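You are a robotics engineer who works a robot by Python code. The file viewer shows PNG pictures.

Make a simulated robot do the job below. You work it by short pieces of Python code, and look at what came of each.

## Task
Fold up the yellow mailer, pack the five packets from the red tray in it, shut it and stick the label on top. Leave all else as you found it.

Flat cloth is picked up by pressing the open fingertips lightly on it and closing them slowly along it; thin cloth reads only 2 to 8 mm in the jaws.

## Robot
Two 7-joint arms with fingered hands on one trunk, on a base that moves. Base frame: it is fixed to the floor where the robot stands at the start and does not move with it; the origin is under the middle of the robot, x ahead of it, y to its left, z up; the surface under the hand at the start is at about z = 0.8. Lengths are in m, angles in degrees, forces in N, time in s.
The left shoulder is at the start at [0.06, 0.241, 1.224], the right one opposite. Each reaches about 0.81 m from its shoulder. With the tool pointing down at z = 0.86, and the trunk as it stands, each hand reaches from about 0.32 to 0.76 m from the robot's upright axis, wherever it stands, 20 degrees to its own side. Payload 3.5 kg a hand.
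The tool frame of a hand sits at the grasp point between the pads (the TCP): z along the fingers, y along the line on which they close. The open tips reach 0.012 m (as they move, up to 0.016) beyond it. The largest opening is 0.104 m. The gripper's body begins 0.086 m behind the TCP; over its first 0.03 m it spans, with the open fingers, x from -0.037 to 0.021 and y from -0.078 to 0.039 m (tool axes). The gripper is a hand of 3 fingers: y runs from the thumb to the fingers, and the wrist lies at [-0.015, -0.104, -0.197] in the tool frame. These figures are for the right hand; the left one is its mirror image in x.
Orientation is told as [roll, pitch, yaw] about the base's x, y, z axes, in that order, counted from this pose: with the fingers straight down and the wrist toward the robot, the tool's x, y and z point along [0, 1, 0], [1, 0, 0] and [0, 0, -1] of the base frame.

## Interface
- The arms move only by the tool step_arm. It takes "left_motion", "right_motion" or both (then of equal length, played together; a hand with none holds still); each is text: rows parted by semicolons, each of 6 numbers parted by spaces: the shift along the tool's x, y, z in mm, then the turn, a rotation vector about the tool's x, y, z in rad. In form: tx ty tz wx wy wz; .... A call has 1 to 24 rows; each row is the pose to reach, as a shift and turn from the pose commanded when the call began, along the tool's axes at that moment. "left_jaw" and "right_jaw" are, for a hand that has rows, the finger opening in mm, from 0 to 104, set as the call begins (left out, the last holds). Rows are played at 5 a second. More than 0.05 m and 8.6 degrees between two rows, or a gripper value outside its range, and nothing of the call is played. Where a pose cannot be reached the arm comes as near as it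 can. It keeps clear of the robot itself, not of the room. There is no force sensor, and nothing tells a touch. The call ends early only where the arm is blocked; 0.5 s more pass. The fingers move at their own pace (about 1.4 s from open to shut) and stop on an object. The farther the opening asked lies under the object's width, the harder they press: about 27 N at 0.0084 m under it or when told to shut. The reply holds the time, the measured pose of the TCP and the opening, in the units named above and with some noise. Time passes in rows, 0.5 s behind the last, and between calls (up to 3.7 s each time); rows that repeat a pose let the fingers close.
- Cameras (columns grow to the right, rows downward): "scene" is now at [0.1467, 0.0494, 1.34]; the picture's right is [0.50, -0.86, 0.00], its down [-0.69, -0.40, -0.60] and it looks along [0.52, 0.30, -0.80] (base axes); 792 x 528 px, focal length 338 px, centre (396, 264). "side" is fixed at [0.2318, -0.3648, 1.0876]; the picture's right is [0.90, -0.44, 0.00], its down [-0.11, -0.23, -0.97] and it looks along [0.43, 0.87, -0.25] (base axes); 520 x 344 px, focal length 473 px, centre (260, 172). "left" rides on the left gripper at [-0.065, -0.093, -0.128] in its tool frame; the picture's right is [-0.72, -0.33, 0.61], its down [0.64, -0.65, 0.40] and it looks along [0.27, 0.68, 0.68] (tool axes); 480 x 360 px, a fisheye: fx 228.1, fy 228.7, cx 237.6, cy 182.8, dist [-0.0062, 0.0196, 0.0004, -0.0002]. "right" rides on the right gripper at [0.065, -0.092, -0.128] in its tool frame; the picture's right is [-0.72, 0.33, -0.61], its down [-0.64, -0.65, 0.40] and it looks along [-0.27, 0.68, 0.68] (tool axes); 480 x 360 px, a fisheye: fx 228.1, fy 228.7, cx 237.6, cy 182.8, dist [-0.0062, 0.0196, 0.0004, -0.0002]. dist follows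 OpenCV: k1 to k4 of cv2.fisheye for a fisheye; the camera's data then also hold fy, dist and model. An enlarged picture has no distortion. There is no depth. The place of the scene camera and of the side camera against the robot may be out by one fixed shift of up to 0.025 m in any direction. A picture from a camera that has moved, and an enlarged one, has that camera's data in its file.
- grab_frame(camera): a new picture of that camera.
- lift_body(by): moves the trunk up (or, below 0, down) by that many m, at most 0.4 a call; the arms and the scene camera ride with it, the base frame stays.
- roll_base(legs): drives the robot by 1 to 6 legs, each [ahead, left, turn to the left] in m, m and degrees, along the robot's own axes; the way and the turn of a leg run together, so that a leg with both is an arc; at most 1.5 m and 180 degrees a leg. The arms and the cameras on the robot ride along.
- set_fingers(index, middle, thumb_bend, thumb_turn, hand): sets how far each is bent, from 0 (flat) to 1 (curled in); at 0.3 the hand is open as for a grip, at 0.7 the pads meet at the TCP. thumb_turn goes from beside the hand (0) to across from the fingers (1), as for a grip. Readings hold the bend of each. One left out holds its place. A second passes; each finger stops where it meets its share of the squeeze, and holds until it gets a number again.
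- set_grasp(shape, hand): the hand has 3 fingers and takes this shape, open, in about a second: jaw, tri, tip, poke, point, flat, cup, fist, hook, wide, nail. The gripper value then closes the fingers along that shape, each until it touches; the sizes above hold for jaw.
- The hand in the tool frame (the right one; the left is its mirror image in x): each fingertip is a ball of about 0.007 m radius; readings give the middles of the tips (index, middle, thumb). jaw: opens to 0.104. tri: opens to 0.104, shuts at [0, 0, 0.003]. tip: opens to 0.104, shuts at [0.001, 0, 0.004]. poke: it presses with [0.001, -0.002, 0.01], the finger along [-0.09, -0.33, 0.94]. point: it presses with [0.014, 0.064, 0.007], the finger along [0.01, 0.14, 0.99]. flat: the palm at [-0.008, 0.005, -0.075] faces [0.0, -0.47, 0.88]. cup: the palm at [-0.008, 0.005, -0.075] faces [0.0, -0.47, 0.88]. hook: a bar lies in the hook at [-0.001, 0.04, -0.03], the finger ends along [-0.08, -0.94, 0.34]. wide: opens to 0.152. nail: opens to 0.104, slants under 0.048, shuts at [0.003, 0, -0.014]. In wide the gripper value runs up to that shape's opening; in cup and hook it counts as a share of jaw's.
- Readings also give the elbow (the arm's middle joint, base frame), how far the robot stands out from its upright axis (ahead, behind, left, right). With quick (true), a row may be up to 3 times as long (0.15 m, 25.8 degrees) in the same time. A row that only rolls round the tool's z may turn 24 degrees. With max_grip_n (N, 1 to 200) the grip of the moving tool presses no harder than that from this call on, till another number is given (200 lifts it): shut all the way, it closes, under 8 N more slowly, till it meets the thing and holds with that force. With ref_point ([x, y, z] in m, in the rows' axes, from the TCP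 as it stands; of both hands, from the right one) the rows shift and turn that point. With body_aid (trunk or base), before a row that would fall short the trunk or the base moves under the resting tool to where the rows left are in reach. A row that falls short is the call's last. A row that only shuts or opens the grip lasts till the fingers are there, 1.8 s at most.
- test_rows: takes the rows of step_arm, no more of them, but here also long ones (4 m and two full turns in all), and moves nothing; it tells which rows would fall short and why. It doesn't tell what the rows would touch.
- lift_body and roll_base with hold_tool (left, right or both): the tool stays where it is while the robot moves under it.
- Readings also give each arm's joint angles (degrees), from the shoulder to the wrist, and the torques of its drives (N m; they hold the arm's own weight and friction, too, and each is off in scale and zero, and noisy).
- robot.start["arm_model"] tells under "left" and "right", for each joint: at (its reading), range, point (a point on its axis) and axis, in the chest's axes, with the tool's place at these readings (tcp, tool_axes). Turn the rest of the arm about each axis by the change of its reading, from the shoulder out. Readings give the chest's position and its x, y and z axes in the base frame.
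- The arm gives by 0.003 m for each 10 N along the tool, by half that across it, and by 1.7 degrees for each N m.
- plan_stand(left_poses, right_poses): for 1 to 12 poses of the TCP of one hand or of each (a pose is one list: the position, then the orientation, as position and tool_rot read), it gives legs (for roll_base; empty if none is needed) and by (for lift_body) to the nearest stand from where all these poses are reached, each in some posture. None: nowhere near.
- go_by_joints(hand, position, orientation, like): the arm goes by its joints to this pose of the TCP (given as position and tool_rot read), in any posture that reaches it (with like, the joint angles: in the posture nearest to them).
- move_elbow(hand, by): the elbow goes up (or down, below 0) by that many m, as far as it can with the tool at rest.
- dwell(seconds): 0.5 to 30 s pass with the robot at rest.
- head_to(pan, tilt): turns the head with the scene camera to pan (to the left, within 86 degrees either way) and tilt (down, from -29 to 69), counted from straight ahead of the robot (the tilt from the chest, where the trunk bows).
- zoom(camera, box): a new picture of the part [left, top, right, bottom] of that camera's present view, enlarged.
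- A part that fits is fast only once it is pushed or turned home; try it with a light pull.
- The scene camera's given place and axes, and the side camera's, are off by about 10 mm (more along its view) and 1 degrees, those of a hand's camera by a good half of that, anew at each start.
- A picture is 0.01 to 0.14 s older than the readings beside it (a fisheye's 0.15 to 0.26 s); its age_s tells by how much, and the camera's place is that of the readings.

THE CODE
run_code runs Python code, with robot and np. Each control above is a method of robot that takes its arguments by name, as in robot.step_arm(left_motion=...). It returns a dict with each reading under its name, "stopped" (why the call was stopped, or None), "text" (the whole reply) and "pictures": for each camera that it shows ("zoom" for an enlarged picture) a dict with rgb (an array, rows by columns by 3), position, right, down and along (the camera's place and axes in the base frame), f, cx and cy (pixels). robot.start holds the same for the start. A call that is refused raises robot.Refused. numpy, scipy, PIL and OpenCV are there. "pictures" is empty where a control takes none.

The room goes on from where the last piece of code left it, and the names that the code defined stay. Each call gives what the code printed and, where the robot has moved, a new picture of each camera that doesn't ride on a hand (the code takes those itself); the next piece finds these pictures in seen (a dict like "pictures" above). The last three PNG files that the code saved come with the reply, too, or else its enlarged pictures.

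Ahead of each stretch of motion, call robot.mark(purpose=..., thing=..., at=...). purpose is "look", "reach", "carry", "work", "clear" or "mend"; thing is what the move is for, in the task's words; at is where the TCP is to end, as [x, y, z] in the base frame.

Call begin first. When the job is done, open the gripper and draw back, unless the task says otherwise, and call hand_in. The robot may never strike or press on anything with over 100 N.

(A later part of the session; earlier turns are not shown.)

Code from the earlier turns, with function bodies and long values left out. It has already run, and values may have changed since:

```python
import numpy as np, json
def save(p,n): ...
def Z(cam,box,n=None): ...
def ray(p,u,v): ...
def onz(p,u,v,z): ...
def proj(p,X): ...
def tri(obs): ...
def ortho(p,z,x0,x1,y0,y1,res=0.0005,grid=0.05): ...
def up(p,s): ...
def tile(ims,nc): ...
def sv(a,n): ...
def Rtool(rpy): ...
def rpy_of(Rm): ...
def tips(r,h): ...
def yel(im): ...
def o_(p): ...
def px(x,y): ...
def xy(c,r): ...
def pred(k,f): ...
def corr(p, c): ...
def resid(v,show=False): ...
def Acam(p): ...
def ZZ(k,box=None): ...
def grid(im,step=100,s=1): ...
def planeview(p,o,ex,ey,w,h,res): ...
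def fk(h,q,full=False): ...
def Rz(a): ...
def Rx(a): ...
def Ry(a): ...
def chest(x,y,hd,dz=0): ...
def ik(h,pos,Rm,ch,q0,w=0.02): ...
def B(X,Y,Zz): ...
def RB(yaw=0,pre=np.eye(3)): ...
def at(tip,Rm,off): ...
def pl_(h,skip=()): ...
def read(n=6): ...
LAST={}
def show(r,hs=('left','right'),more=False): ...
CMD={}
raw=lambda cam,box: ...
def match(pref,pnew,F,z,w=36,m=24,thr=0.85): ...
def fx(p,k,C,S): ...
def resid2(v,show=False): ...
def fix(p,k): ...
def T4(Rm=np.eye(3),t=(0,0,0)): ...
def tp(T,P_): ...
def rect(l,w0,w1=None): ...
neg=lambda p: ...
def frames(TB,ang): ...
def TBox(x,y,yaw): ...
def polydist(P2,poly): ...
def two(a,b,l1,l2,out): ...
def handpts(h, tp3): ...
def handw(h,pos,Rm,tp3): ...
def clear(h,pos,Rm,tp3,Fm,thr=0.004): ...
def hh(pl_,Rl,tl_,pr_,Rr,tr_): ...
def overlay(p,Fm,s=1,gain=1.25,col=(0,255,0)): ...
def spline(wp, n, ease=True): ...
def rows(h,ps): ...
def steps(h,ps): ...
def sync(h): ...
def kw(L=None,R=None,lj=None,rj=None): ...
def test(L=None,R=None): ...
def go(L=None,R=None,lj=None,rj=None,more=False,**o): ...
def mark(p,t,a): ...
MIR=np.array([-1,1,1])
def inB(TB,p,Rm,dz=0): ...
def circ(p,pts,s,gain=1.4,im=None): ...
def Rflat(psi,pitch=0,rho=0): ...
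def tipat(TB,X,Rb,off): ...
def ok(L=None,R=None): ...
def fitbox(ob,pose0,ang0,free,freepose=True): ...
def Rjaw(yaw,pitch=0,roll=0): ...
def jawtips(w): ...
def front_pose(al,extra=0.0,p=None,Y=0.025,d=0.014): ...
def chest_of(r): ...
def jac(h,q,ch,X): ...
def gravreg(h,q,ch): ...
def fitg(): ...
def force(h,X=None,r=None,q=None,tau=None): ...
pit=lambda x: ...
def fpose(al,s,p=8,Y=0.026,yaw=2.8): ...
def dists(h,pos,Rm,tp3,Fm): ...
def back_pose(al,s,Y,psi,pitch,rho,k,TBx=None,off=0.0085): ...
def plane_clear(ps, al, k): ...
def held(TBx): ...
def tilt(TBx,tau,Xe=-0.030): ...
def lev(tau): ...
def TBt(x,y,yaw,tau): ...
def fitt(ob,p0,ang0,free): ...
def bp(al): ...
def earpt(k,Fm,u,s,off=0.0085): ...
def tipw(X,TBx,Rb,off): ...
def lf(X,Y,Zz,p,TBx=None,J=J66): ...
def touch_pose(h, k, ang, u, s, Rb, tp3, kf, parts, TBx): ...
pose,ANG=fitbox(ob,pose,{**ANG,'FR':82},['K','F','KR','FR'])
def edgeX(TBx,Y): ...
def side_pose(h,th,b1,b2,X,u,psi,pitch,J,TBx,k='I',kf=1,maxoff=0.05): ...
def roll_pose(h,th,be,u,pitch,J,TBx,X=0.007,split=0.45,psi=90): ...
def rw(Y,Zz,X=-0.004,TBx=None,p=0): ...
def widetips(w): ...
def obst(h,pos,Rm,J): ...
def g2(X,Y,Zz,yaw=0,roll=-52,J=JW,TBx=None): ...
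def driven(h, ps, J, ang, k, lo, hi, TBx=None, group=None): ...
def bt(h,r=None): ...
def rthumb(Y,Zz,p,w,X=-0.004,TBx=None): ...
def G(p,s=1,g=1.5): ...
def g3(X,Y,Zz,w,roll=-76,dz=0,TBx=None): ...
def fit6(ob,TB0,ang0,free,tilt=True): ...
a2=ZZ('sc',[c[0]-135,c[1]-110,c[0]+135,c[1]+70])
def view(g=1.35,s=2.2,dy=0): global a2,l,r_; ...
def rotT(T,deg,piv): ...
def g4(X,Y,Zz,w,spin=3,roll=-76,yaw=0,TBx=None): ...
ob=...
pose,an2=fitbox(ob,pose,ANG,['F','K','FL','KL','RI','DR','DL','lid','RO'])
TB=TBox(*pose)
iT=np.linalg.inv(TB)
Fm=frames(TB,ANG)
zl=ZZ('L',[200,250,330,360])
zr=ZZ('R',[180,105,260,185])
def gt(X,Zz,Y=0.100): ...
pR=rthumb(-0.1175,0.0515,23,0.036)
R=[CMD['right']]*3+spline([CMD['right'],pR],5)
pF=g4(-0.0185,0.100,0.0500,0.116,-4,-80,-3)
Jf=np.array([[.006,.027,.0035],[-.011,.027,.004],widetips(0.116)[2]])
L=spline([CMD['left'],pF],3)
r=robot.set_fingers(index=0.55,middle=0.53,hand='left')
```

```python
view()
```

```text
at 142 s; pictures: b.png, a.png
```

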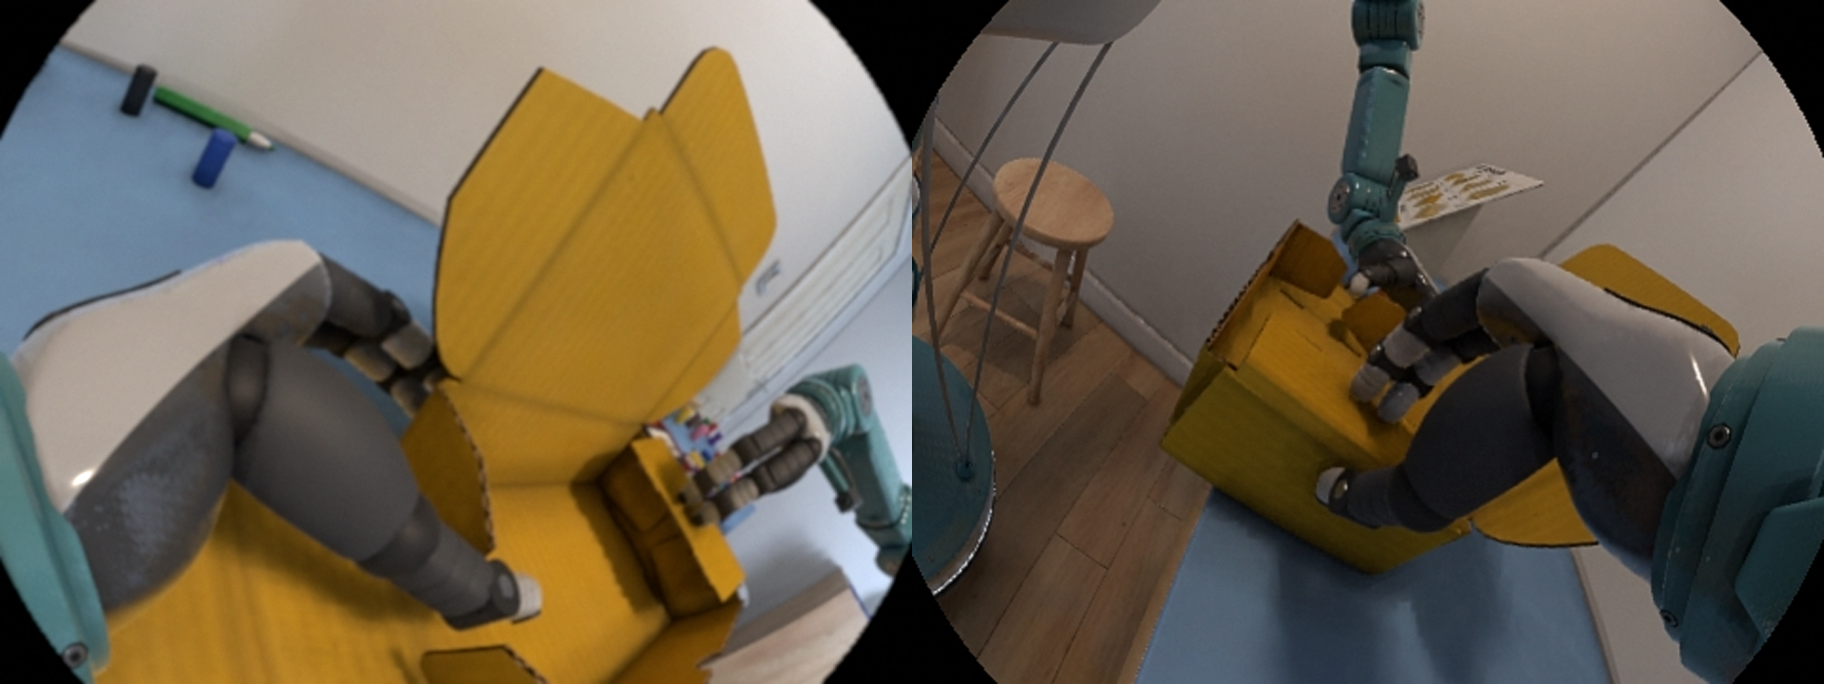

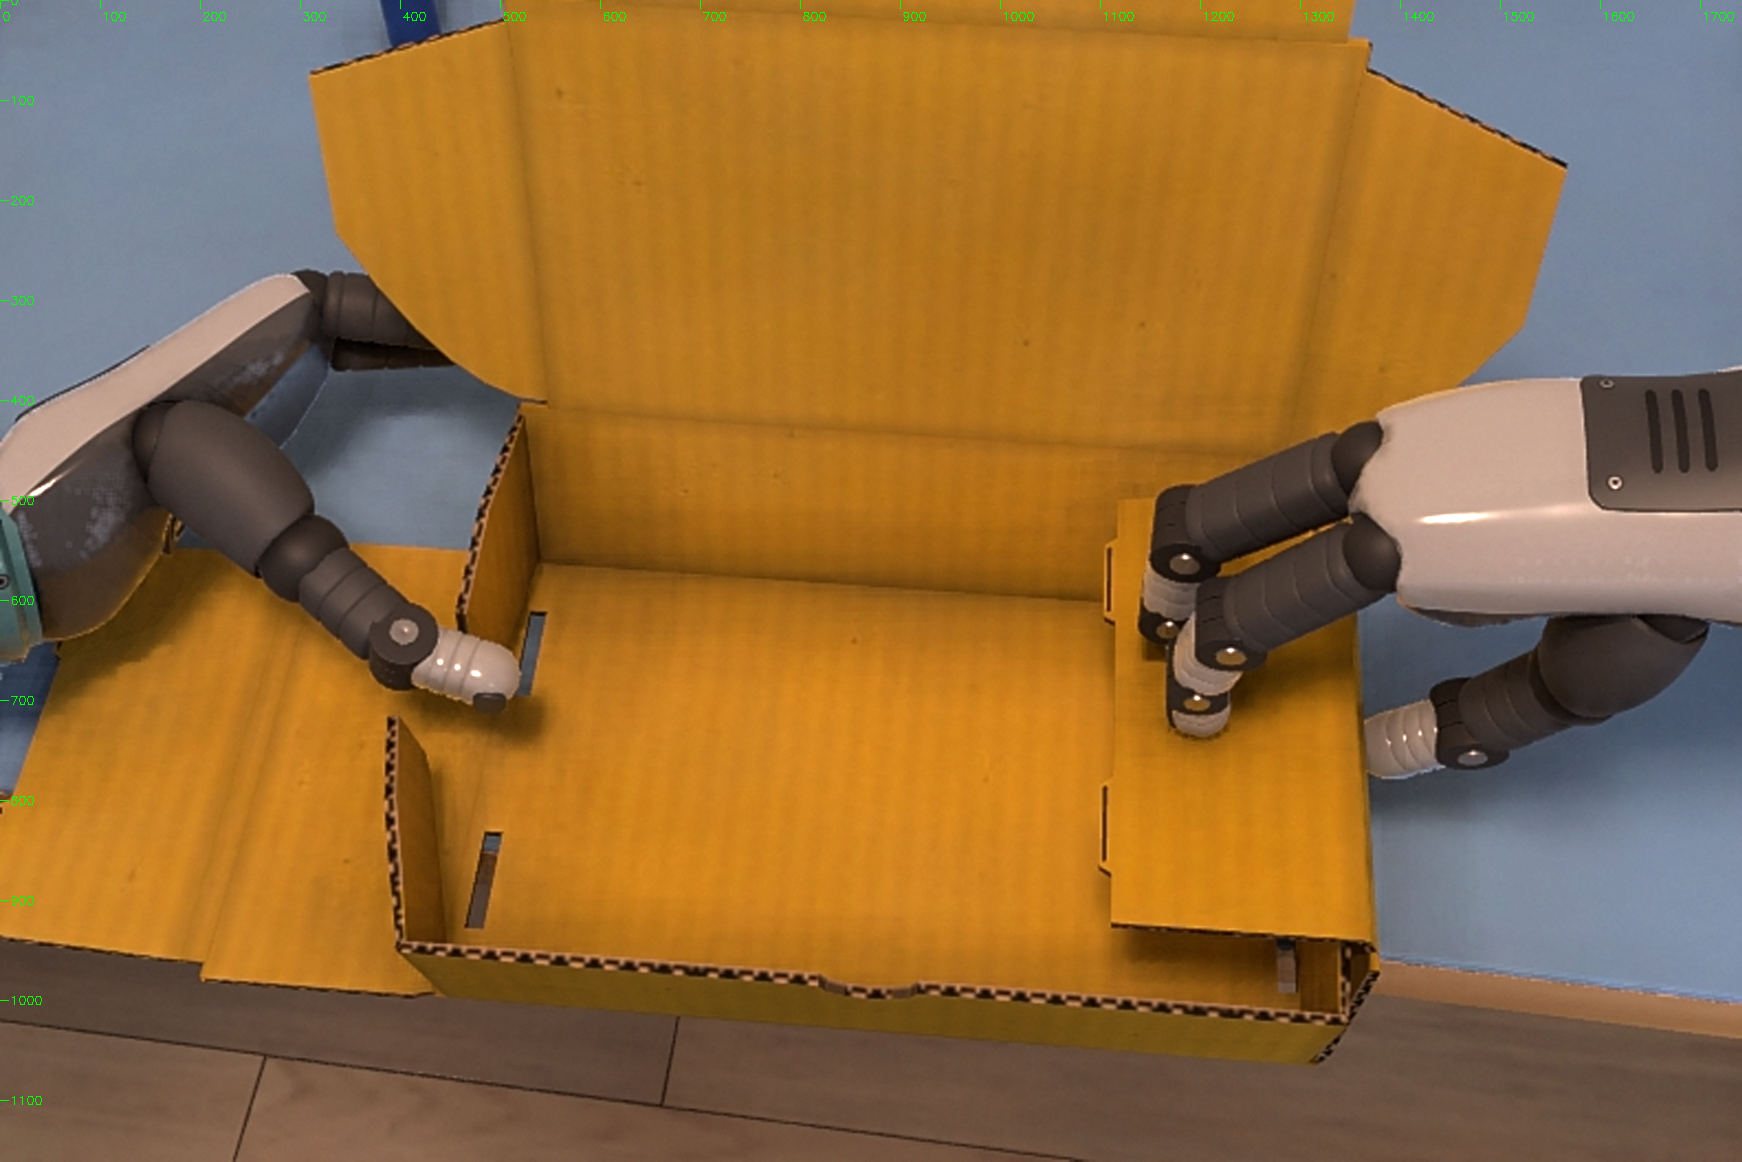

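```python
ob=[(a2,2.2,484,880,'base',(-0.0335,0.101)),(a2,2.2,540,561,'base',(0.062,0.1045)),(a2,2.2,1346,1020,'F',(0.057,0.1045,0)),(a2,2.2,399,946,'F',(0.057,-0.1045,0)),(a2,2.2,522,404,'K',(0.0575,0.1045,0)),
(a2,2.2,1112,923,'RI',(0.0545,-0.058,0)),(a2,2.2,392,717,'FL',(0.0595,0.04,0)),(a2,2.2,1567,168,'DR',(0.0485,0.1)),(a2,2.2,201,979,'LO',(0.057,0.065)),(a2,2.2,311,74,'DL',(0.0485,-0.1)),(a2,2.2,1370,43,'lid',(0.124,-0.0965)),(a2,2.2,1378,975,'RO',(0.057,-0.065,-0.0015)),(a2,2.2,462,612,'KL',(0.0595,-0.04,0)),(a2,2.2,1284,993,'base',(-0.046,-0.101))]
pose,an2=fitbox(ob,pose,ANG,['F','K','FL','KL','RI','DR','DL','lid','RO'])
ANG.update(an2); TB=TBox(*pose); iT=np.linalg.inv(TB); print(bt('left'),bt('right'),[round(edgeX(TB,Y),4) for Y in(-0.108,0.108,0.2)])
Fm=frames(TB,ANG)
for k,sg in(('FL',1),('KL',-1)):
  for u,s in((0.035,0.053),(0.0595,0.04)): print(k,np.round(tp(iT,tp(Fm[k],[u,sg*s,0]))*1000,1))
sv(overlay(a2,Fm,2.0),'a.png')
```

```text
pose [0.4355 0.2246 8.782 ] {'F': 77.9, 'FR': 98.0, 'FL': 74.7, 'K': 77.2, 'lid': 0.1, 'DR': 9.3, 'KR': 98.0, 'KL': 85.8, 'RO': 86.2, 'RS': 45.0, 'RI': 52.9, 'DL': 1.5, 'LO': 0.0} res [0.3 1.3 0.6 0.3 0.7 1.  0.3 0.6 1.3 0.8 0.8 1.2 0.3 0.8]
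[[ 82.4  88.3  49.7]
 [ 88.5  89.5  32.3]
 [  0.7 102.2  47.1]] [[  -7.4  -74.2   67.8]
 [   9.8  -74.4   69.3]
 [  -3.2 -121.    49.2]] [-0.0342, -0.0248, -0.0208]
FL [-41.6 113.7  60.4]
FL [-15.8 120.2  52.6]
KL [ 41.2 107.1  60.9]
KL [ 14.5 108.9  53.7]
at 142 s; pictures: a.png
```

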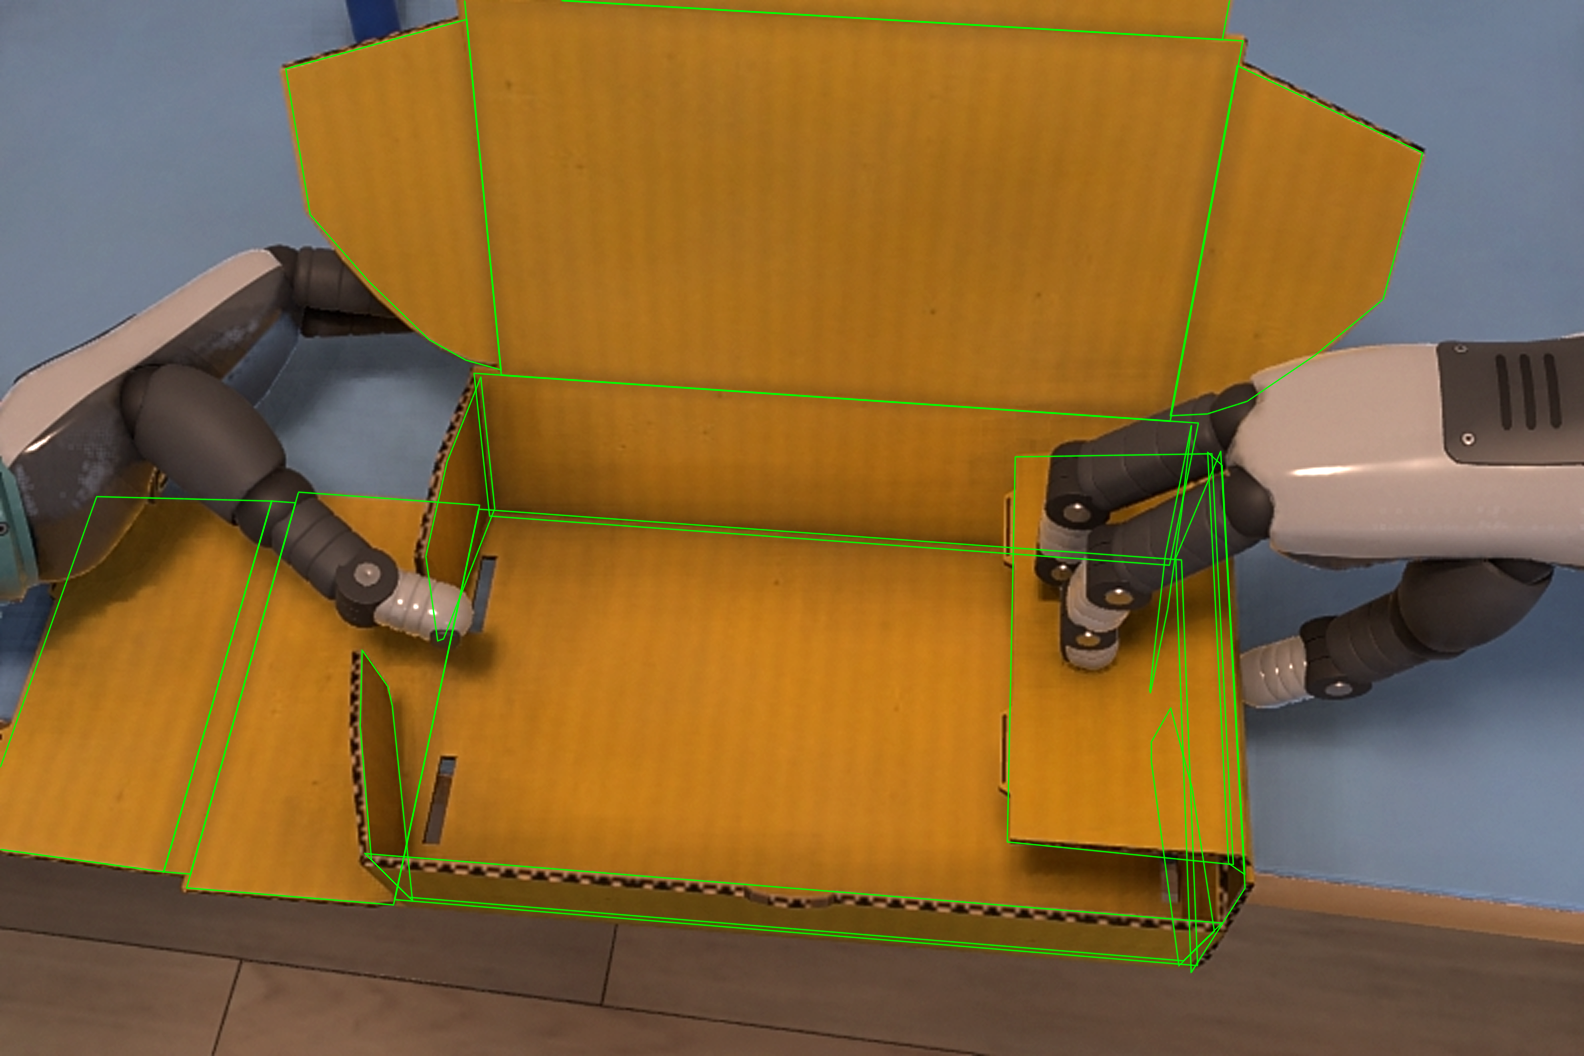

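```python
sync('left'); Jm=np.array(LAST['left_fingertips'])*MIR
print(np.round(tp(iT,CMD['left'][0]),4), obst('left',*CMD['left'],Jm))
p0=tp(iT,CMD['left'][0])
A1=inB(TB,p0+[0.001,0.027,0.0],Rjaw(-3,0,-71)@Rz(-4)); A2=inB(TB,p0+[-0.012,0.036,0.003],Rjaw(-2,0,-70)@Rz(-2))
L1=spline([CMD['left'],A1,A2],4)
for p_ in L1: print(np.round(np.array([tp(iT,p_[0]+p_[1]@(j*MIR)) for j in Jm])*1000).tolist(),clear('left',*p_,Jm,Fm,0.004),obst('left',*p_,Jm))
def g3(X,Y,Zz,w,roll=-76,dz=0,yaw=0,TBx=None):
    J=jawtips(w)*MIR; best=None
    for sp in np.arange(-35,35.1,0.25):
        Rb=Rjaw(yaw,0,roll)@Rz(sp); d=Rb@(J[1]-J[2]); e=abs(d[2]-dz)
        if best is None or e<best[0]: best=(e,Rb,sp)
    return tipat(TB if TBx is None else TBx,(X,Y,Zz),best[1],(J[1]+J[2])/2)
B1=g3(0.012,0.130,0.066,0.046,-72,yaw=-3); B2=g3(-0.002,0.118,0.073,0.046,-75,yaw=-5); B3=g3(-0.003,0.104,0.0715,0.046,-76,yaw=-6)
L2=spline([A2,B1,B2,B3],7)
for i,p_ in enumerate(L2):
    J=jawtips(0.046); J2=J.copy(); J2[2]=Jm[2]+(J[2]-Jm[2])*min(1,(i+1)/5)
    print(np.round(np.array([tp(iT,p_[0]+p_[1]@(j*MIR)) for j in J2])*1000).tolist(),clear('left',*p_,J2,Fm,0.004),clear('left',*p_,J,Fm,0.004),obst('left',*p_,J))
for w,Zz,an in ((0.046,0.065,dict()),(0.032,0.060,dict(F=84,K=84)),(0.016,0.0545,dict(F=90,K=90))):
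    ps=g3(-0.003,0.104,Zz,w,yaw=-6); J=jawtips(w)
    print(w,np.round(np.array([tp(iT,ps[0]+ps[1]@(j*MIR)) for j in J])*1000).tolist(),clear('left',*ps,J,frames(TB,{**ANG,**an}),0.004),obst('left',*ps,J))
```

```text
[0.0614 0.0944 0.0454] {'orange cap': 32, 'blue cap': 144, 'card': 39}
[[83.0, 96.0, 50.0], [90.0, 98.0, 32.0], [2.0, 109.0, 47.0]] ['K/index:0', 'KL/index:3', 'KL/thumb:3', 'lid/index:2', 'DL/index:4'] {'orange cap': 33, 'blue cap': 142, 'card': 39}
[[84.0, 109.0, 49.0], [90.0, 112.0, 32.0], [2.0, 119.0, 47.0]] ['K/index:2', 'KL/index:2'] {'orange cap': 36, 'blue cap': 139, 'card': 43}
[[81.0, 119.0, 50.0], [87.0, 124.0, 33.0], [-2.0, 129.0, 47.0]] [] {'orange cap': 41, 'blue cap': 141, 'card': 51}
[[71.0, 125.0, 53.0], [77.0, 130.0, 36.0], [-12.0, 134.0, 48.0]] [] {'orange cap': 42, 'blue cap': 150, 'card': 58}
[[74.0, 125.0, 56.0], [74.0, 130.0, 40.0], [-11.0, 134.0, 50.0]] [] [] {'orange cap': 44, 'blue cap': 154, 'card': 61}
[[66.0, 125.0, 62.0], [67.0, 130.0, 46.0], [-12.0, 135.0, 53.0]] [] [] {'orange cap': 48, 'blue cap': 162, 'card': 64}
[[55.0, 125.0, 71.0], [56.0, 129.0, 55.0], [-17.0, 135.0, 58.0]] [] [] {'orange cap': 55, 'blue cap': 174, 'card': 70}
[[41.0, 124.0, 81.0], [44.0, 128.0, 65.0], [-23.0, 134.0, 64.0]] [] [] {'orange cap': 64, 'blue cap': 187, 'card': 76}
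[[27.0, 115.0, 89.0], [31.0, 119.0, 72.0], [-31.0, 125.0, 72.0]] [] [] {'orange cap': 77, 'blue cap': 202, 'card': 85}
[[25.0, 105.0, 89.0], [28.0, 108.0, 73.0], [-34.0, 115.0, 73.0]] [] [] {'orange cap': 84, 'blue cap': 205, 'card': 86}
[[24.0, 97.0, 88.0], [28.0, 100.0, 72.0], [-34.0, 108.0, 71.0]] [] [] {'orange cap': 88, 'blue cap': 206, 'card': 86}
0.046 [[24.0, 97.0, 81.0], [28.0, 100.0, 65.0], [-34.0, 108.0, 65.0]] ['FL/thumb:-0', 'KL/middle:-0'] {'orange cap': 85, 'blue cap': 205, 'card': 83}
0.032 [[17.0, 98.0, 76.0], [21.0, 101.0, 60.0], [-27.0, 107.0, 60.0]] ['FL/thumb:-2', 'KL/middle:-1'] {'orange cap': 84, 'blue cap': 209, 'card': 77}
0.016 [[7.0, 99.0, 70.0], [13.0, 102.0, 55.0], [-19.0, 106.0, 54.0]] ['FL/thumb:-3', 'KL/middle:-1'] {'orange cap': 78, 'blue cap': 210, 'card': 66}
at 142 s; pictures: none, as the robot has not moved
```

```python
print(ok(L1,None))
mark('mend','left ears of the yellow mailer',B3[0])
r=go(L1,None)
r=go(L2,None,lj=46,more=True)
print(bt('left'),bt('right'),force('left'),force('right'))
view()
```

```text
True
t 143.6 stopped: None
left: p[0.4654, 0.36, 0.8503] r[-69.7, 1.7, 7.4] w0.0738 b[0.54, 0.53, 0.38, 1.0] q[63.8, 52.6, -107.7, 87.1, 48.7, 26.7, 92.4] dev mm [ 1.  -0.9  1.4] deg [ 0.3 -0.1 -0.1]
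right: p[0.4481, 0.1271, 0.8628] r[-0.1, -22.8, 95.2] w0.0365 b[0.57, 0.57, 0.56, 1.0] q[32.5, 41.5, -45.3, 102.3, 95.2, -51.7, -59.7] dev mm [ 0.3 -2.8 -2.2] deg [-0.2 -0.1 -0.1]
t 145.5 stopped: None
left: p[0.4155, 0.328, 0.8809] r[-75.8, -10.3, -0.1] w0.0445 b[0.53, 0.53, 0.53, 1.0] q[58.4, 54.7, -105.1, 91.7, 43.9, 39.0, 84.2] dev mm [-0.6 -1.1  2.7] deg [-0.  -0.1 -0.3]
   tips(tool) [[-0.0061, 0.0293, 0.0037], [0.0113, 0.0299, 0.0037], [0.0, -0.0303, 0.0026]] tau [7.81, 3.39, 4.34, 2.18, 0.1, 0.9, -0.03] elbow [0.1457, 0.6328, 1.0913]
right: p[0.4483, 0.127, 0.8626] r[-0.1, -22.8, 95.2] w0.0372 b[0.57, 0.56, 0.56, 1.0] q[32.4, 41.5, -45.3, 102.3, 95.1, -51.7, -59.7] dev mm [ 0.5 -2.9 -2.4] deg [-0.2 -0.1 -0.1]
   tips(tool) [[0.0064, 0.024, 0.004], [-0.0101, 0.025, 0.0029], [-0.0006, -0.026, 0.0032]] tau [10.77, 3.79, 4.56, 3.8, 0.55, 0.22, 0.23] elbow [0.2922, -0.2528, 1.0172]
[[ 22.8  95.9  90.6]
 [ 27.1  99.6  74.1]
 [-33.7 107.4  74.4]] [[  -7.2  -74.3   67.7]
 [   9.3  -74.9   69.1]
 [  -3.1 -121.1   49.1]] [0.7 0.1 0.1] [ 0.  -0.4  0.6]
at 145 s; pictures: scene, side, b.png, a.png
```

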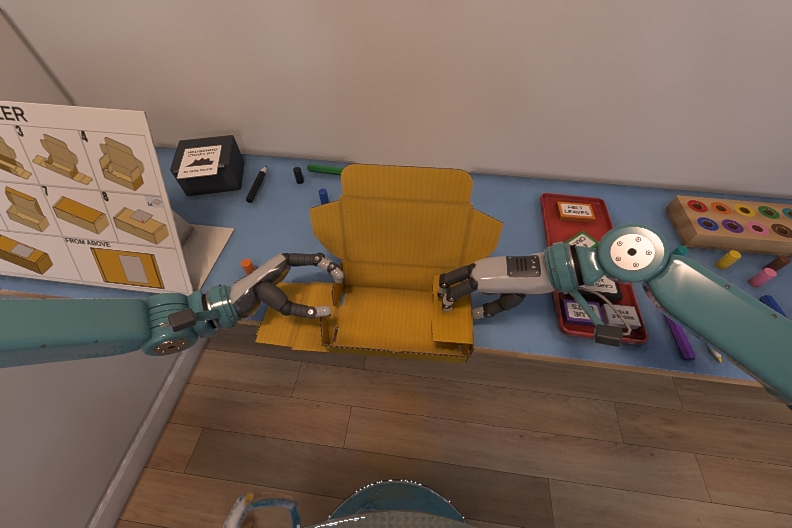

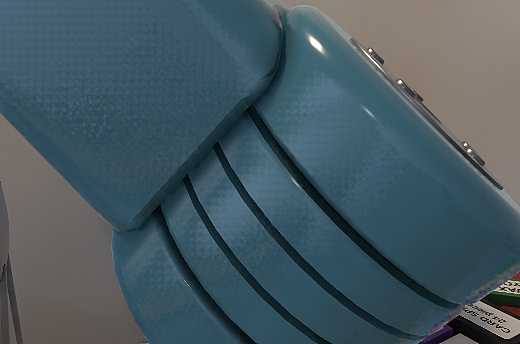

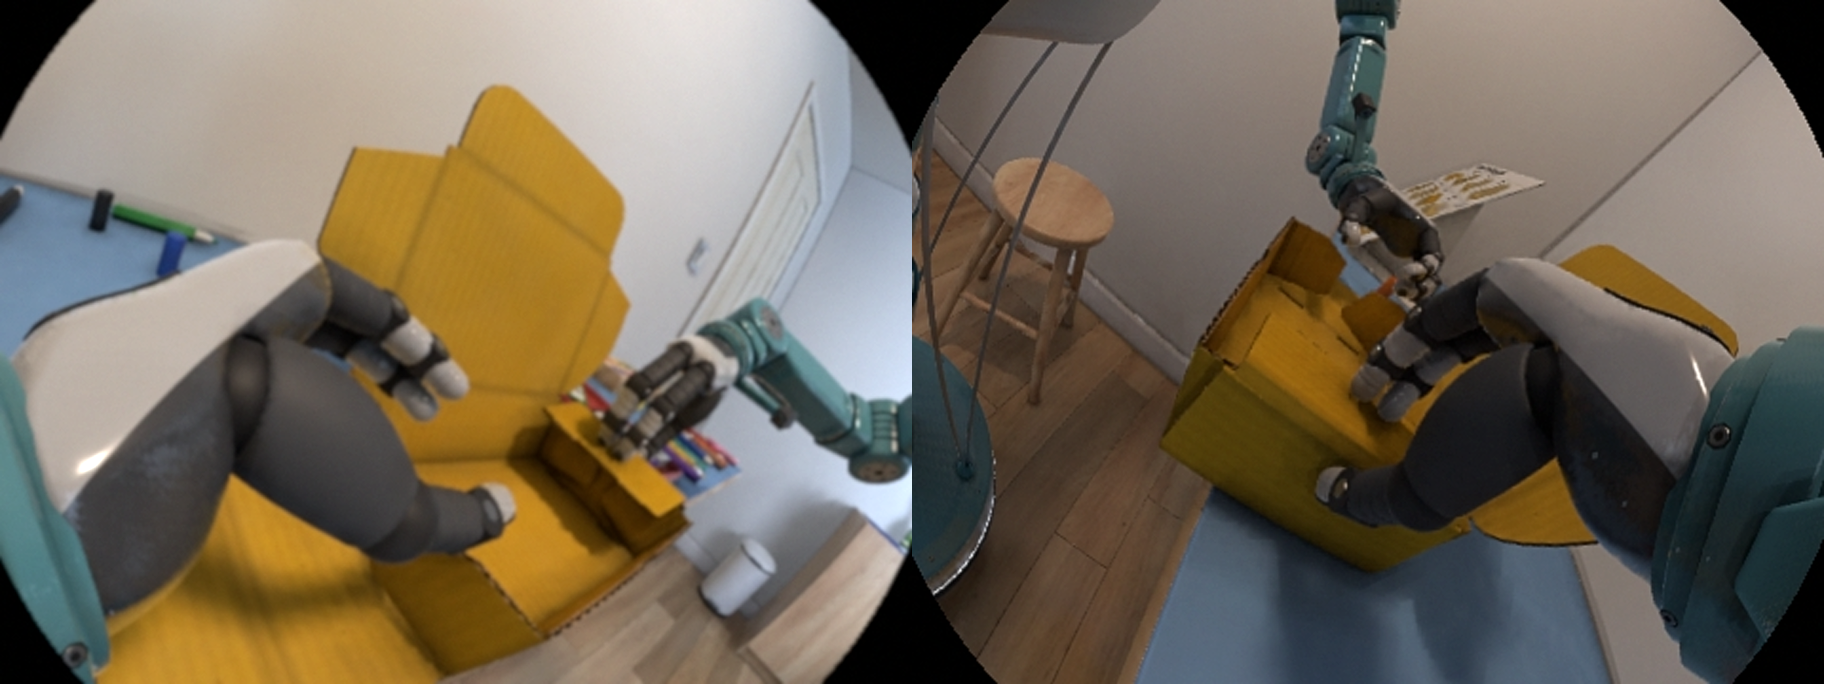

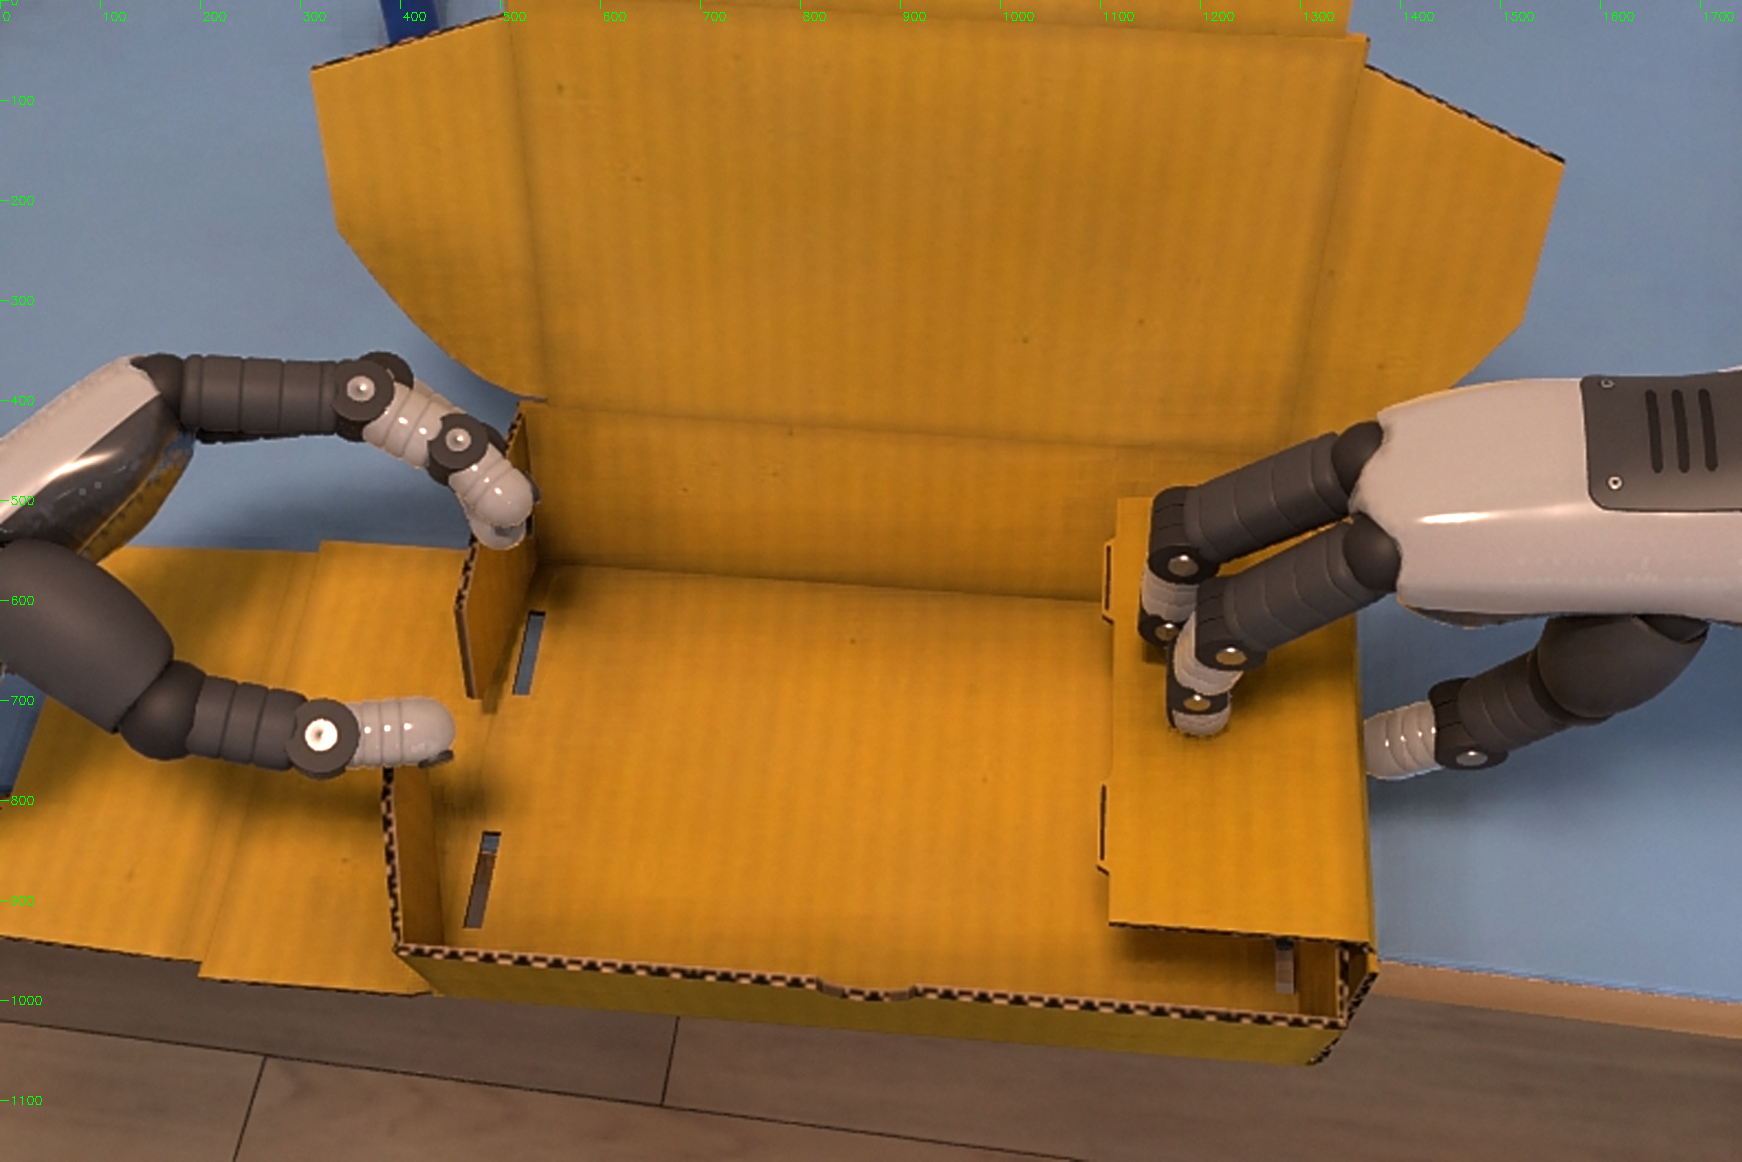

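```python
pC=g3(-0.003,0.104,0.0615,0.046,yaw=-6)
mark('work','front and back walls of the yellow mailer',g3(-0.003,0.104,0.052,0.016,yaw=-6)[0])
r=go(spline([CMD['left'],pC],2),None,more=True)
print(bt('left'),bt('right'),force('left'),force('right'))
view()
```

```text
t 146.3 stopped: None
left: p[0.4139, 0.3275, 0.871] r[-75.8, -10.4, 0.0] w0.045 b[0.52, 0.52, 0.53, 0.99] q[57.2, 53.5, -105.2, 89.5, 43.6, 40.4, 84.2] dev mm [-2.2 -1.6  2.8] deg [-0.  -0.2 -0.2]
   tips(tool) [[-0.0058, 0.0301, 0.0041], [0.0113, 0.0299, 0.0037], [-0.0018, -0.0297, 0.0033]] tau [7.54, 3.76, 3.83, 2.21, -0.14, 0.3, -0.18] elbow [0.1477, 0.6292, 1.09]
right: p[0.4479, 0.127, 0.8627] r[-0.1, -22.8, 95.3] w0.036 b[0.57, 0.56, 0.56, 1.0] q[32.4, 41.5, -45.3, 102.3, 95.2, -51.7, -59.8] dev mm [ 0.1 -2.9 -2.3] deg [-0.2 -0.1 -0. ]
   tips(tool) [[0.0064, 0.024, 0.004], [-0.0109, 0.0248, 0.0044], [-0.0006, -0.026, 0.0032]] tau [10.54, 3.63, 4.24, 3.49, 0.39, 0.29, 0.17] elbow [0.2922, -0.2528, 1.0172]
[[ 22.   95.3  80.5]
 [ 25.4  99.4  64.2]
 [-35.2 105.9  66.1]] [[  -7.6  -74.3   67.8]
 [   9.7  -74.5   67.8]
 [  -3.4 -121.    49.2]] [0.3 1.  2.3] [-0.5 -1.4  2.1]
at 146 s; pictures: scene, side, b.png, a.png
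```

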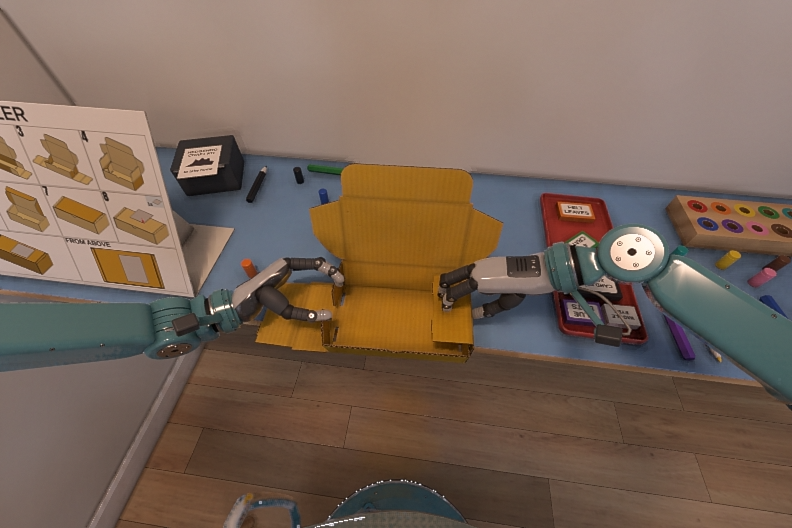

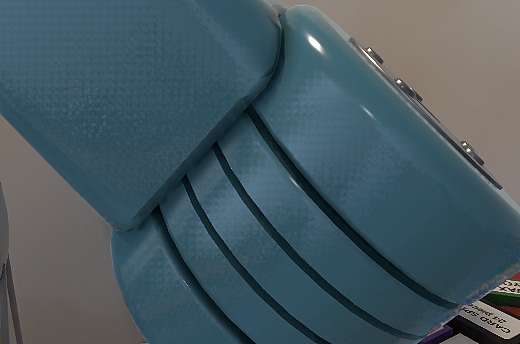

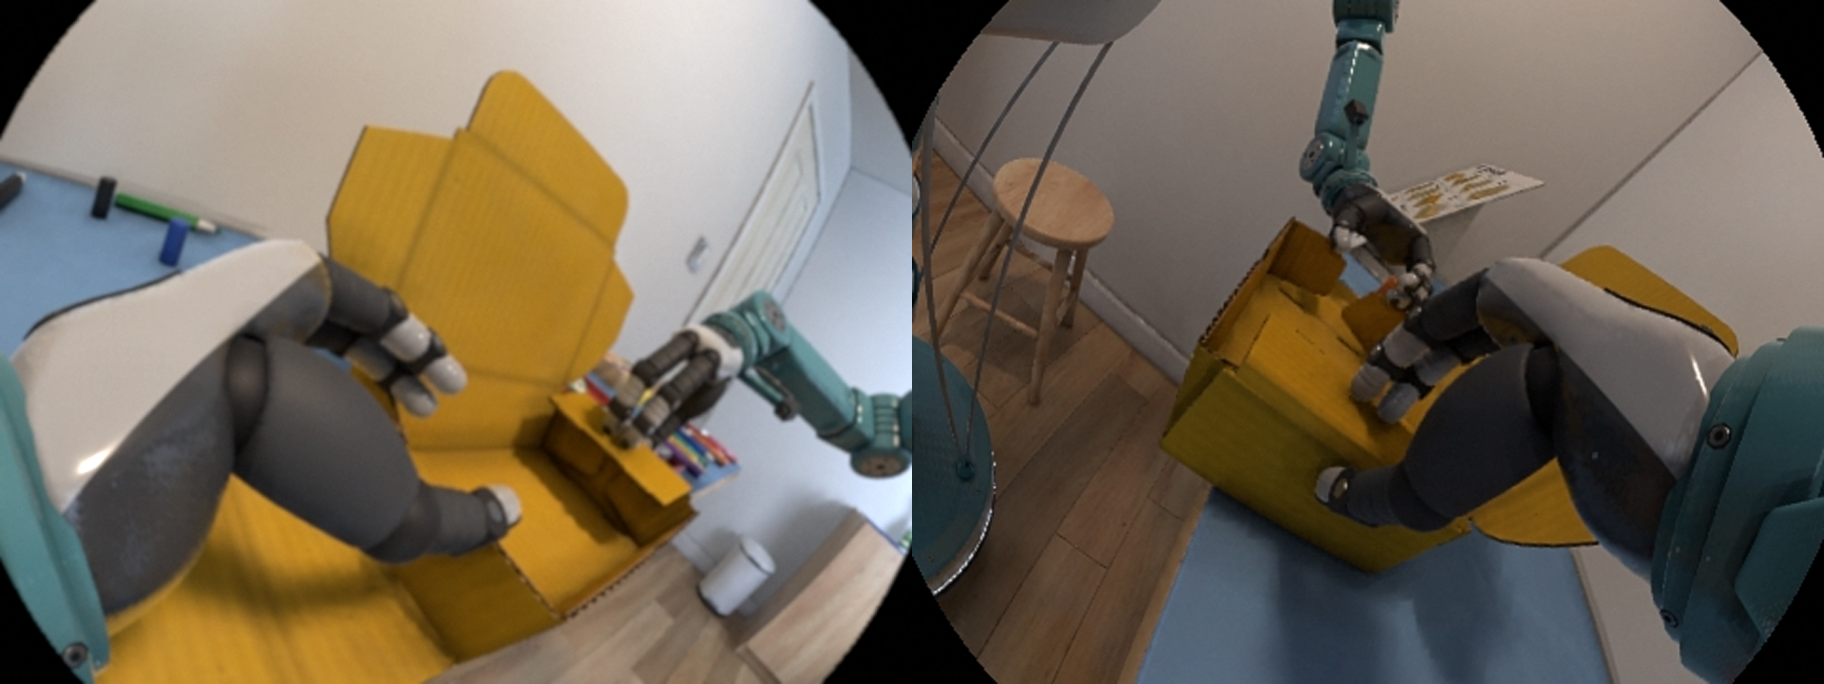

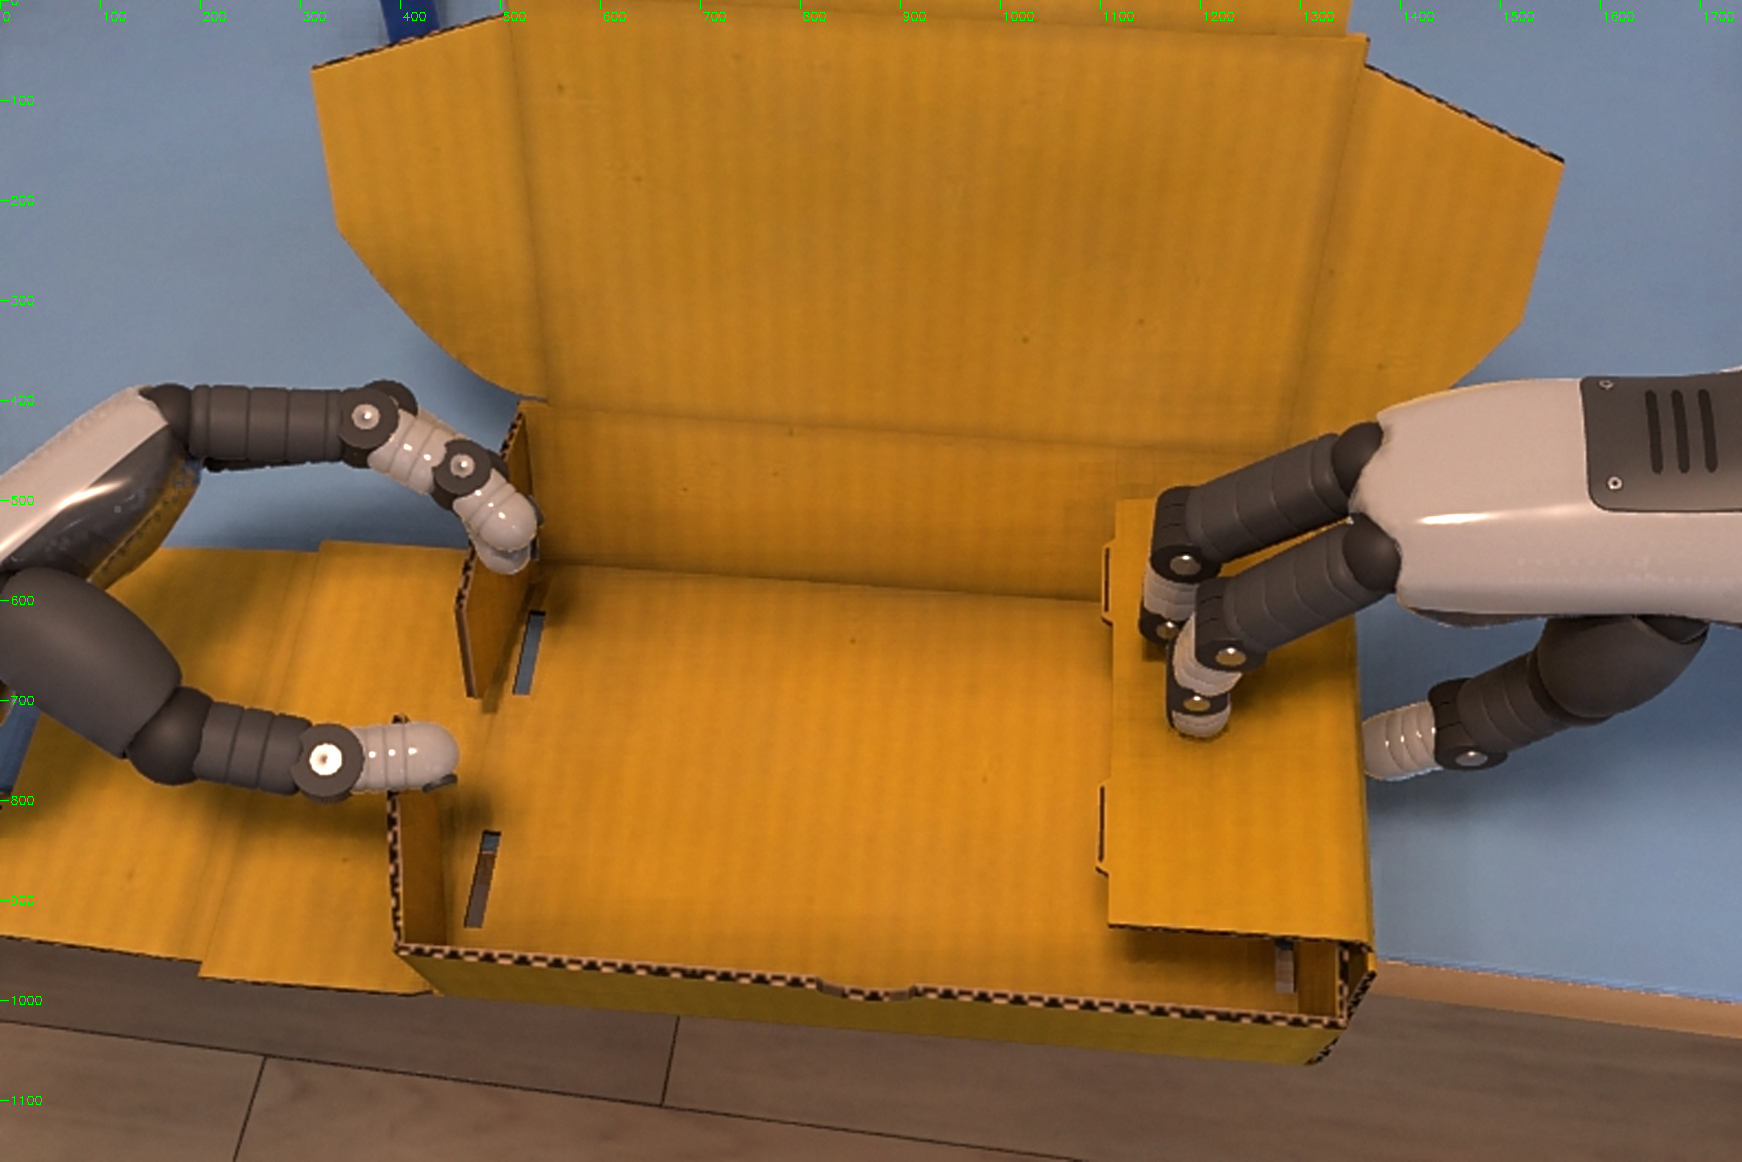

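```python
L=[g3(-0.002,0.104,Zz,w,dz=-0.002,yaw=-6) for Zz,w in((0.0585,0.043),(0.0565,0.037),(0.0545,0.031),(0.0527,0.025),(0.051,0.020),(0.0498,0.016))]
print(ok(L,None))
r=go(L,None,lj=15,more=True)
print(bt('left'),bt('right'),force('left'),force('right'))
view()
```

```text
True
t 148.0 stopped: None
left: p[0.4163, 0.328, 0.8614] r[-75.5, -16.6, -1.7] w0.0124 b[0.64, 0.62, 0.66, 1.0] q[55.1, 50.4, -104.3, 83.3, 41.0, 46.9, 81.6] dev mm [-0.3 -1.2  4.9] deg [-0.1 -0.6 -0.4]
   tips(tool) [[-0.0055, 0.014, 0.0038], [0.0117, 0.0164, 0.0058], [-0.0029, -0.011, 0.0019]] tau [4.93, 4.07, 0.74, -0.36, -0.32, -1.92, -0.39] elbow [0.1553, 0.618, 1.0763]
right: p[0.4472, 0.1274, 0.8629] r[-0.2, -22.8, 95.2] w0.0379 b[0.57, 0.57, 0.55, 1.0] q[32.4, 41.5, -45.3, 102.3, 95.1, -51.6, -59.7] dev mm [-0.6 -2.5 -2.1] deg [-0.2 -0.2 -0.2]
   tips(tool) [[0.0064, 0.024, 0.004], [-0.0112, 0.0255, 0.0027], [0.0005, -0.0271, 0.0025]] tau [10.5, 3.33, 3.98, 4.14, 0.54, 0.18, 0.2] elbow [0.2922, -0.2528, 1.0172]
[[  7.9  98.   69.1]
 [ 15.4  99.   53.3]
 [-14.7 104.7  60. ]] [[  -8.2  -73.8   68. ]
 [   9.4  -74.    69.8]
 [  -5.3 -121.7   49.6]] [-2.1  1.7 12.2] [ 0.5 -1.7  1.4]
at 148 s; pictures: scene, side, b.png, a.png
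```

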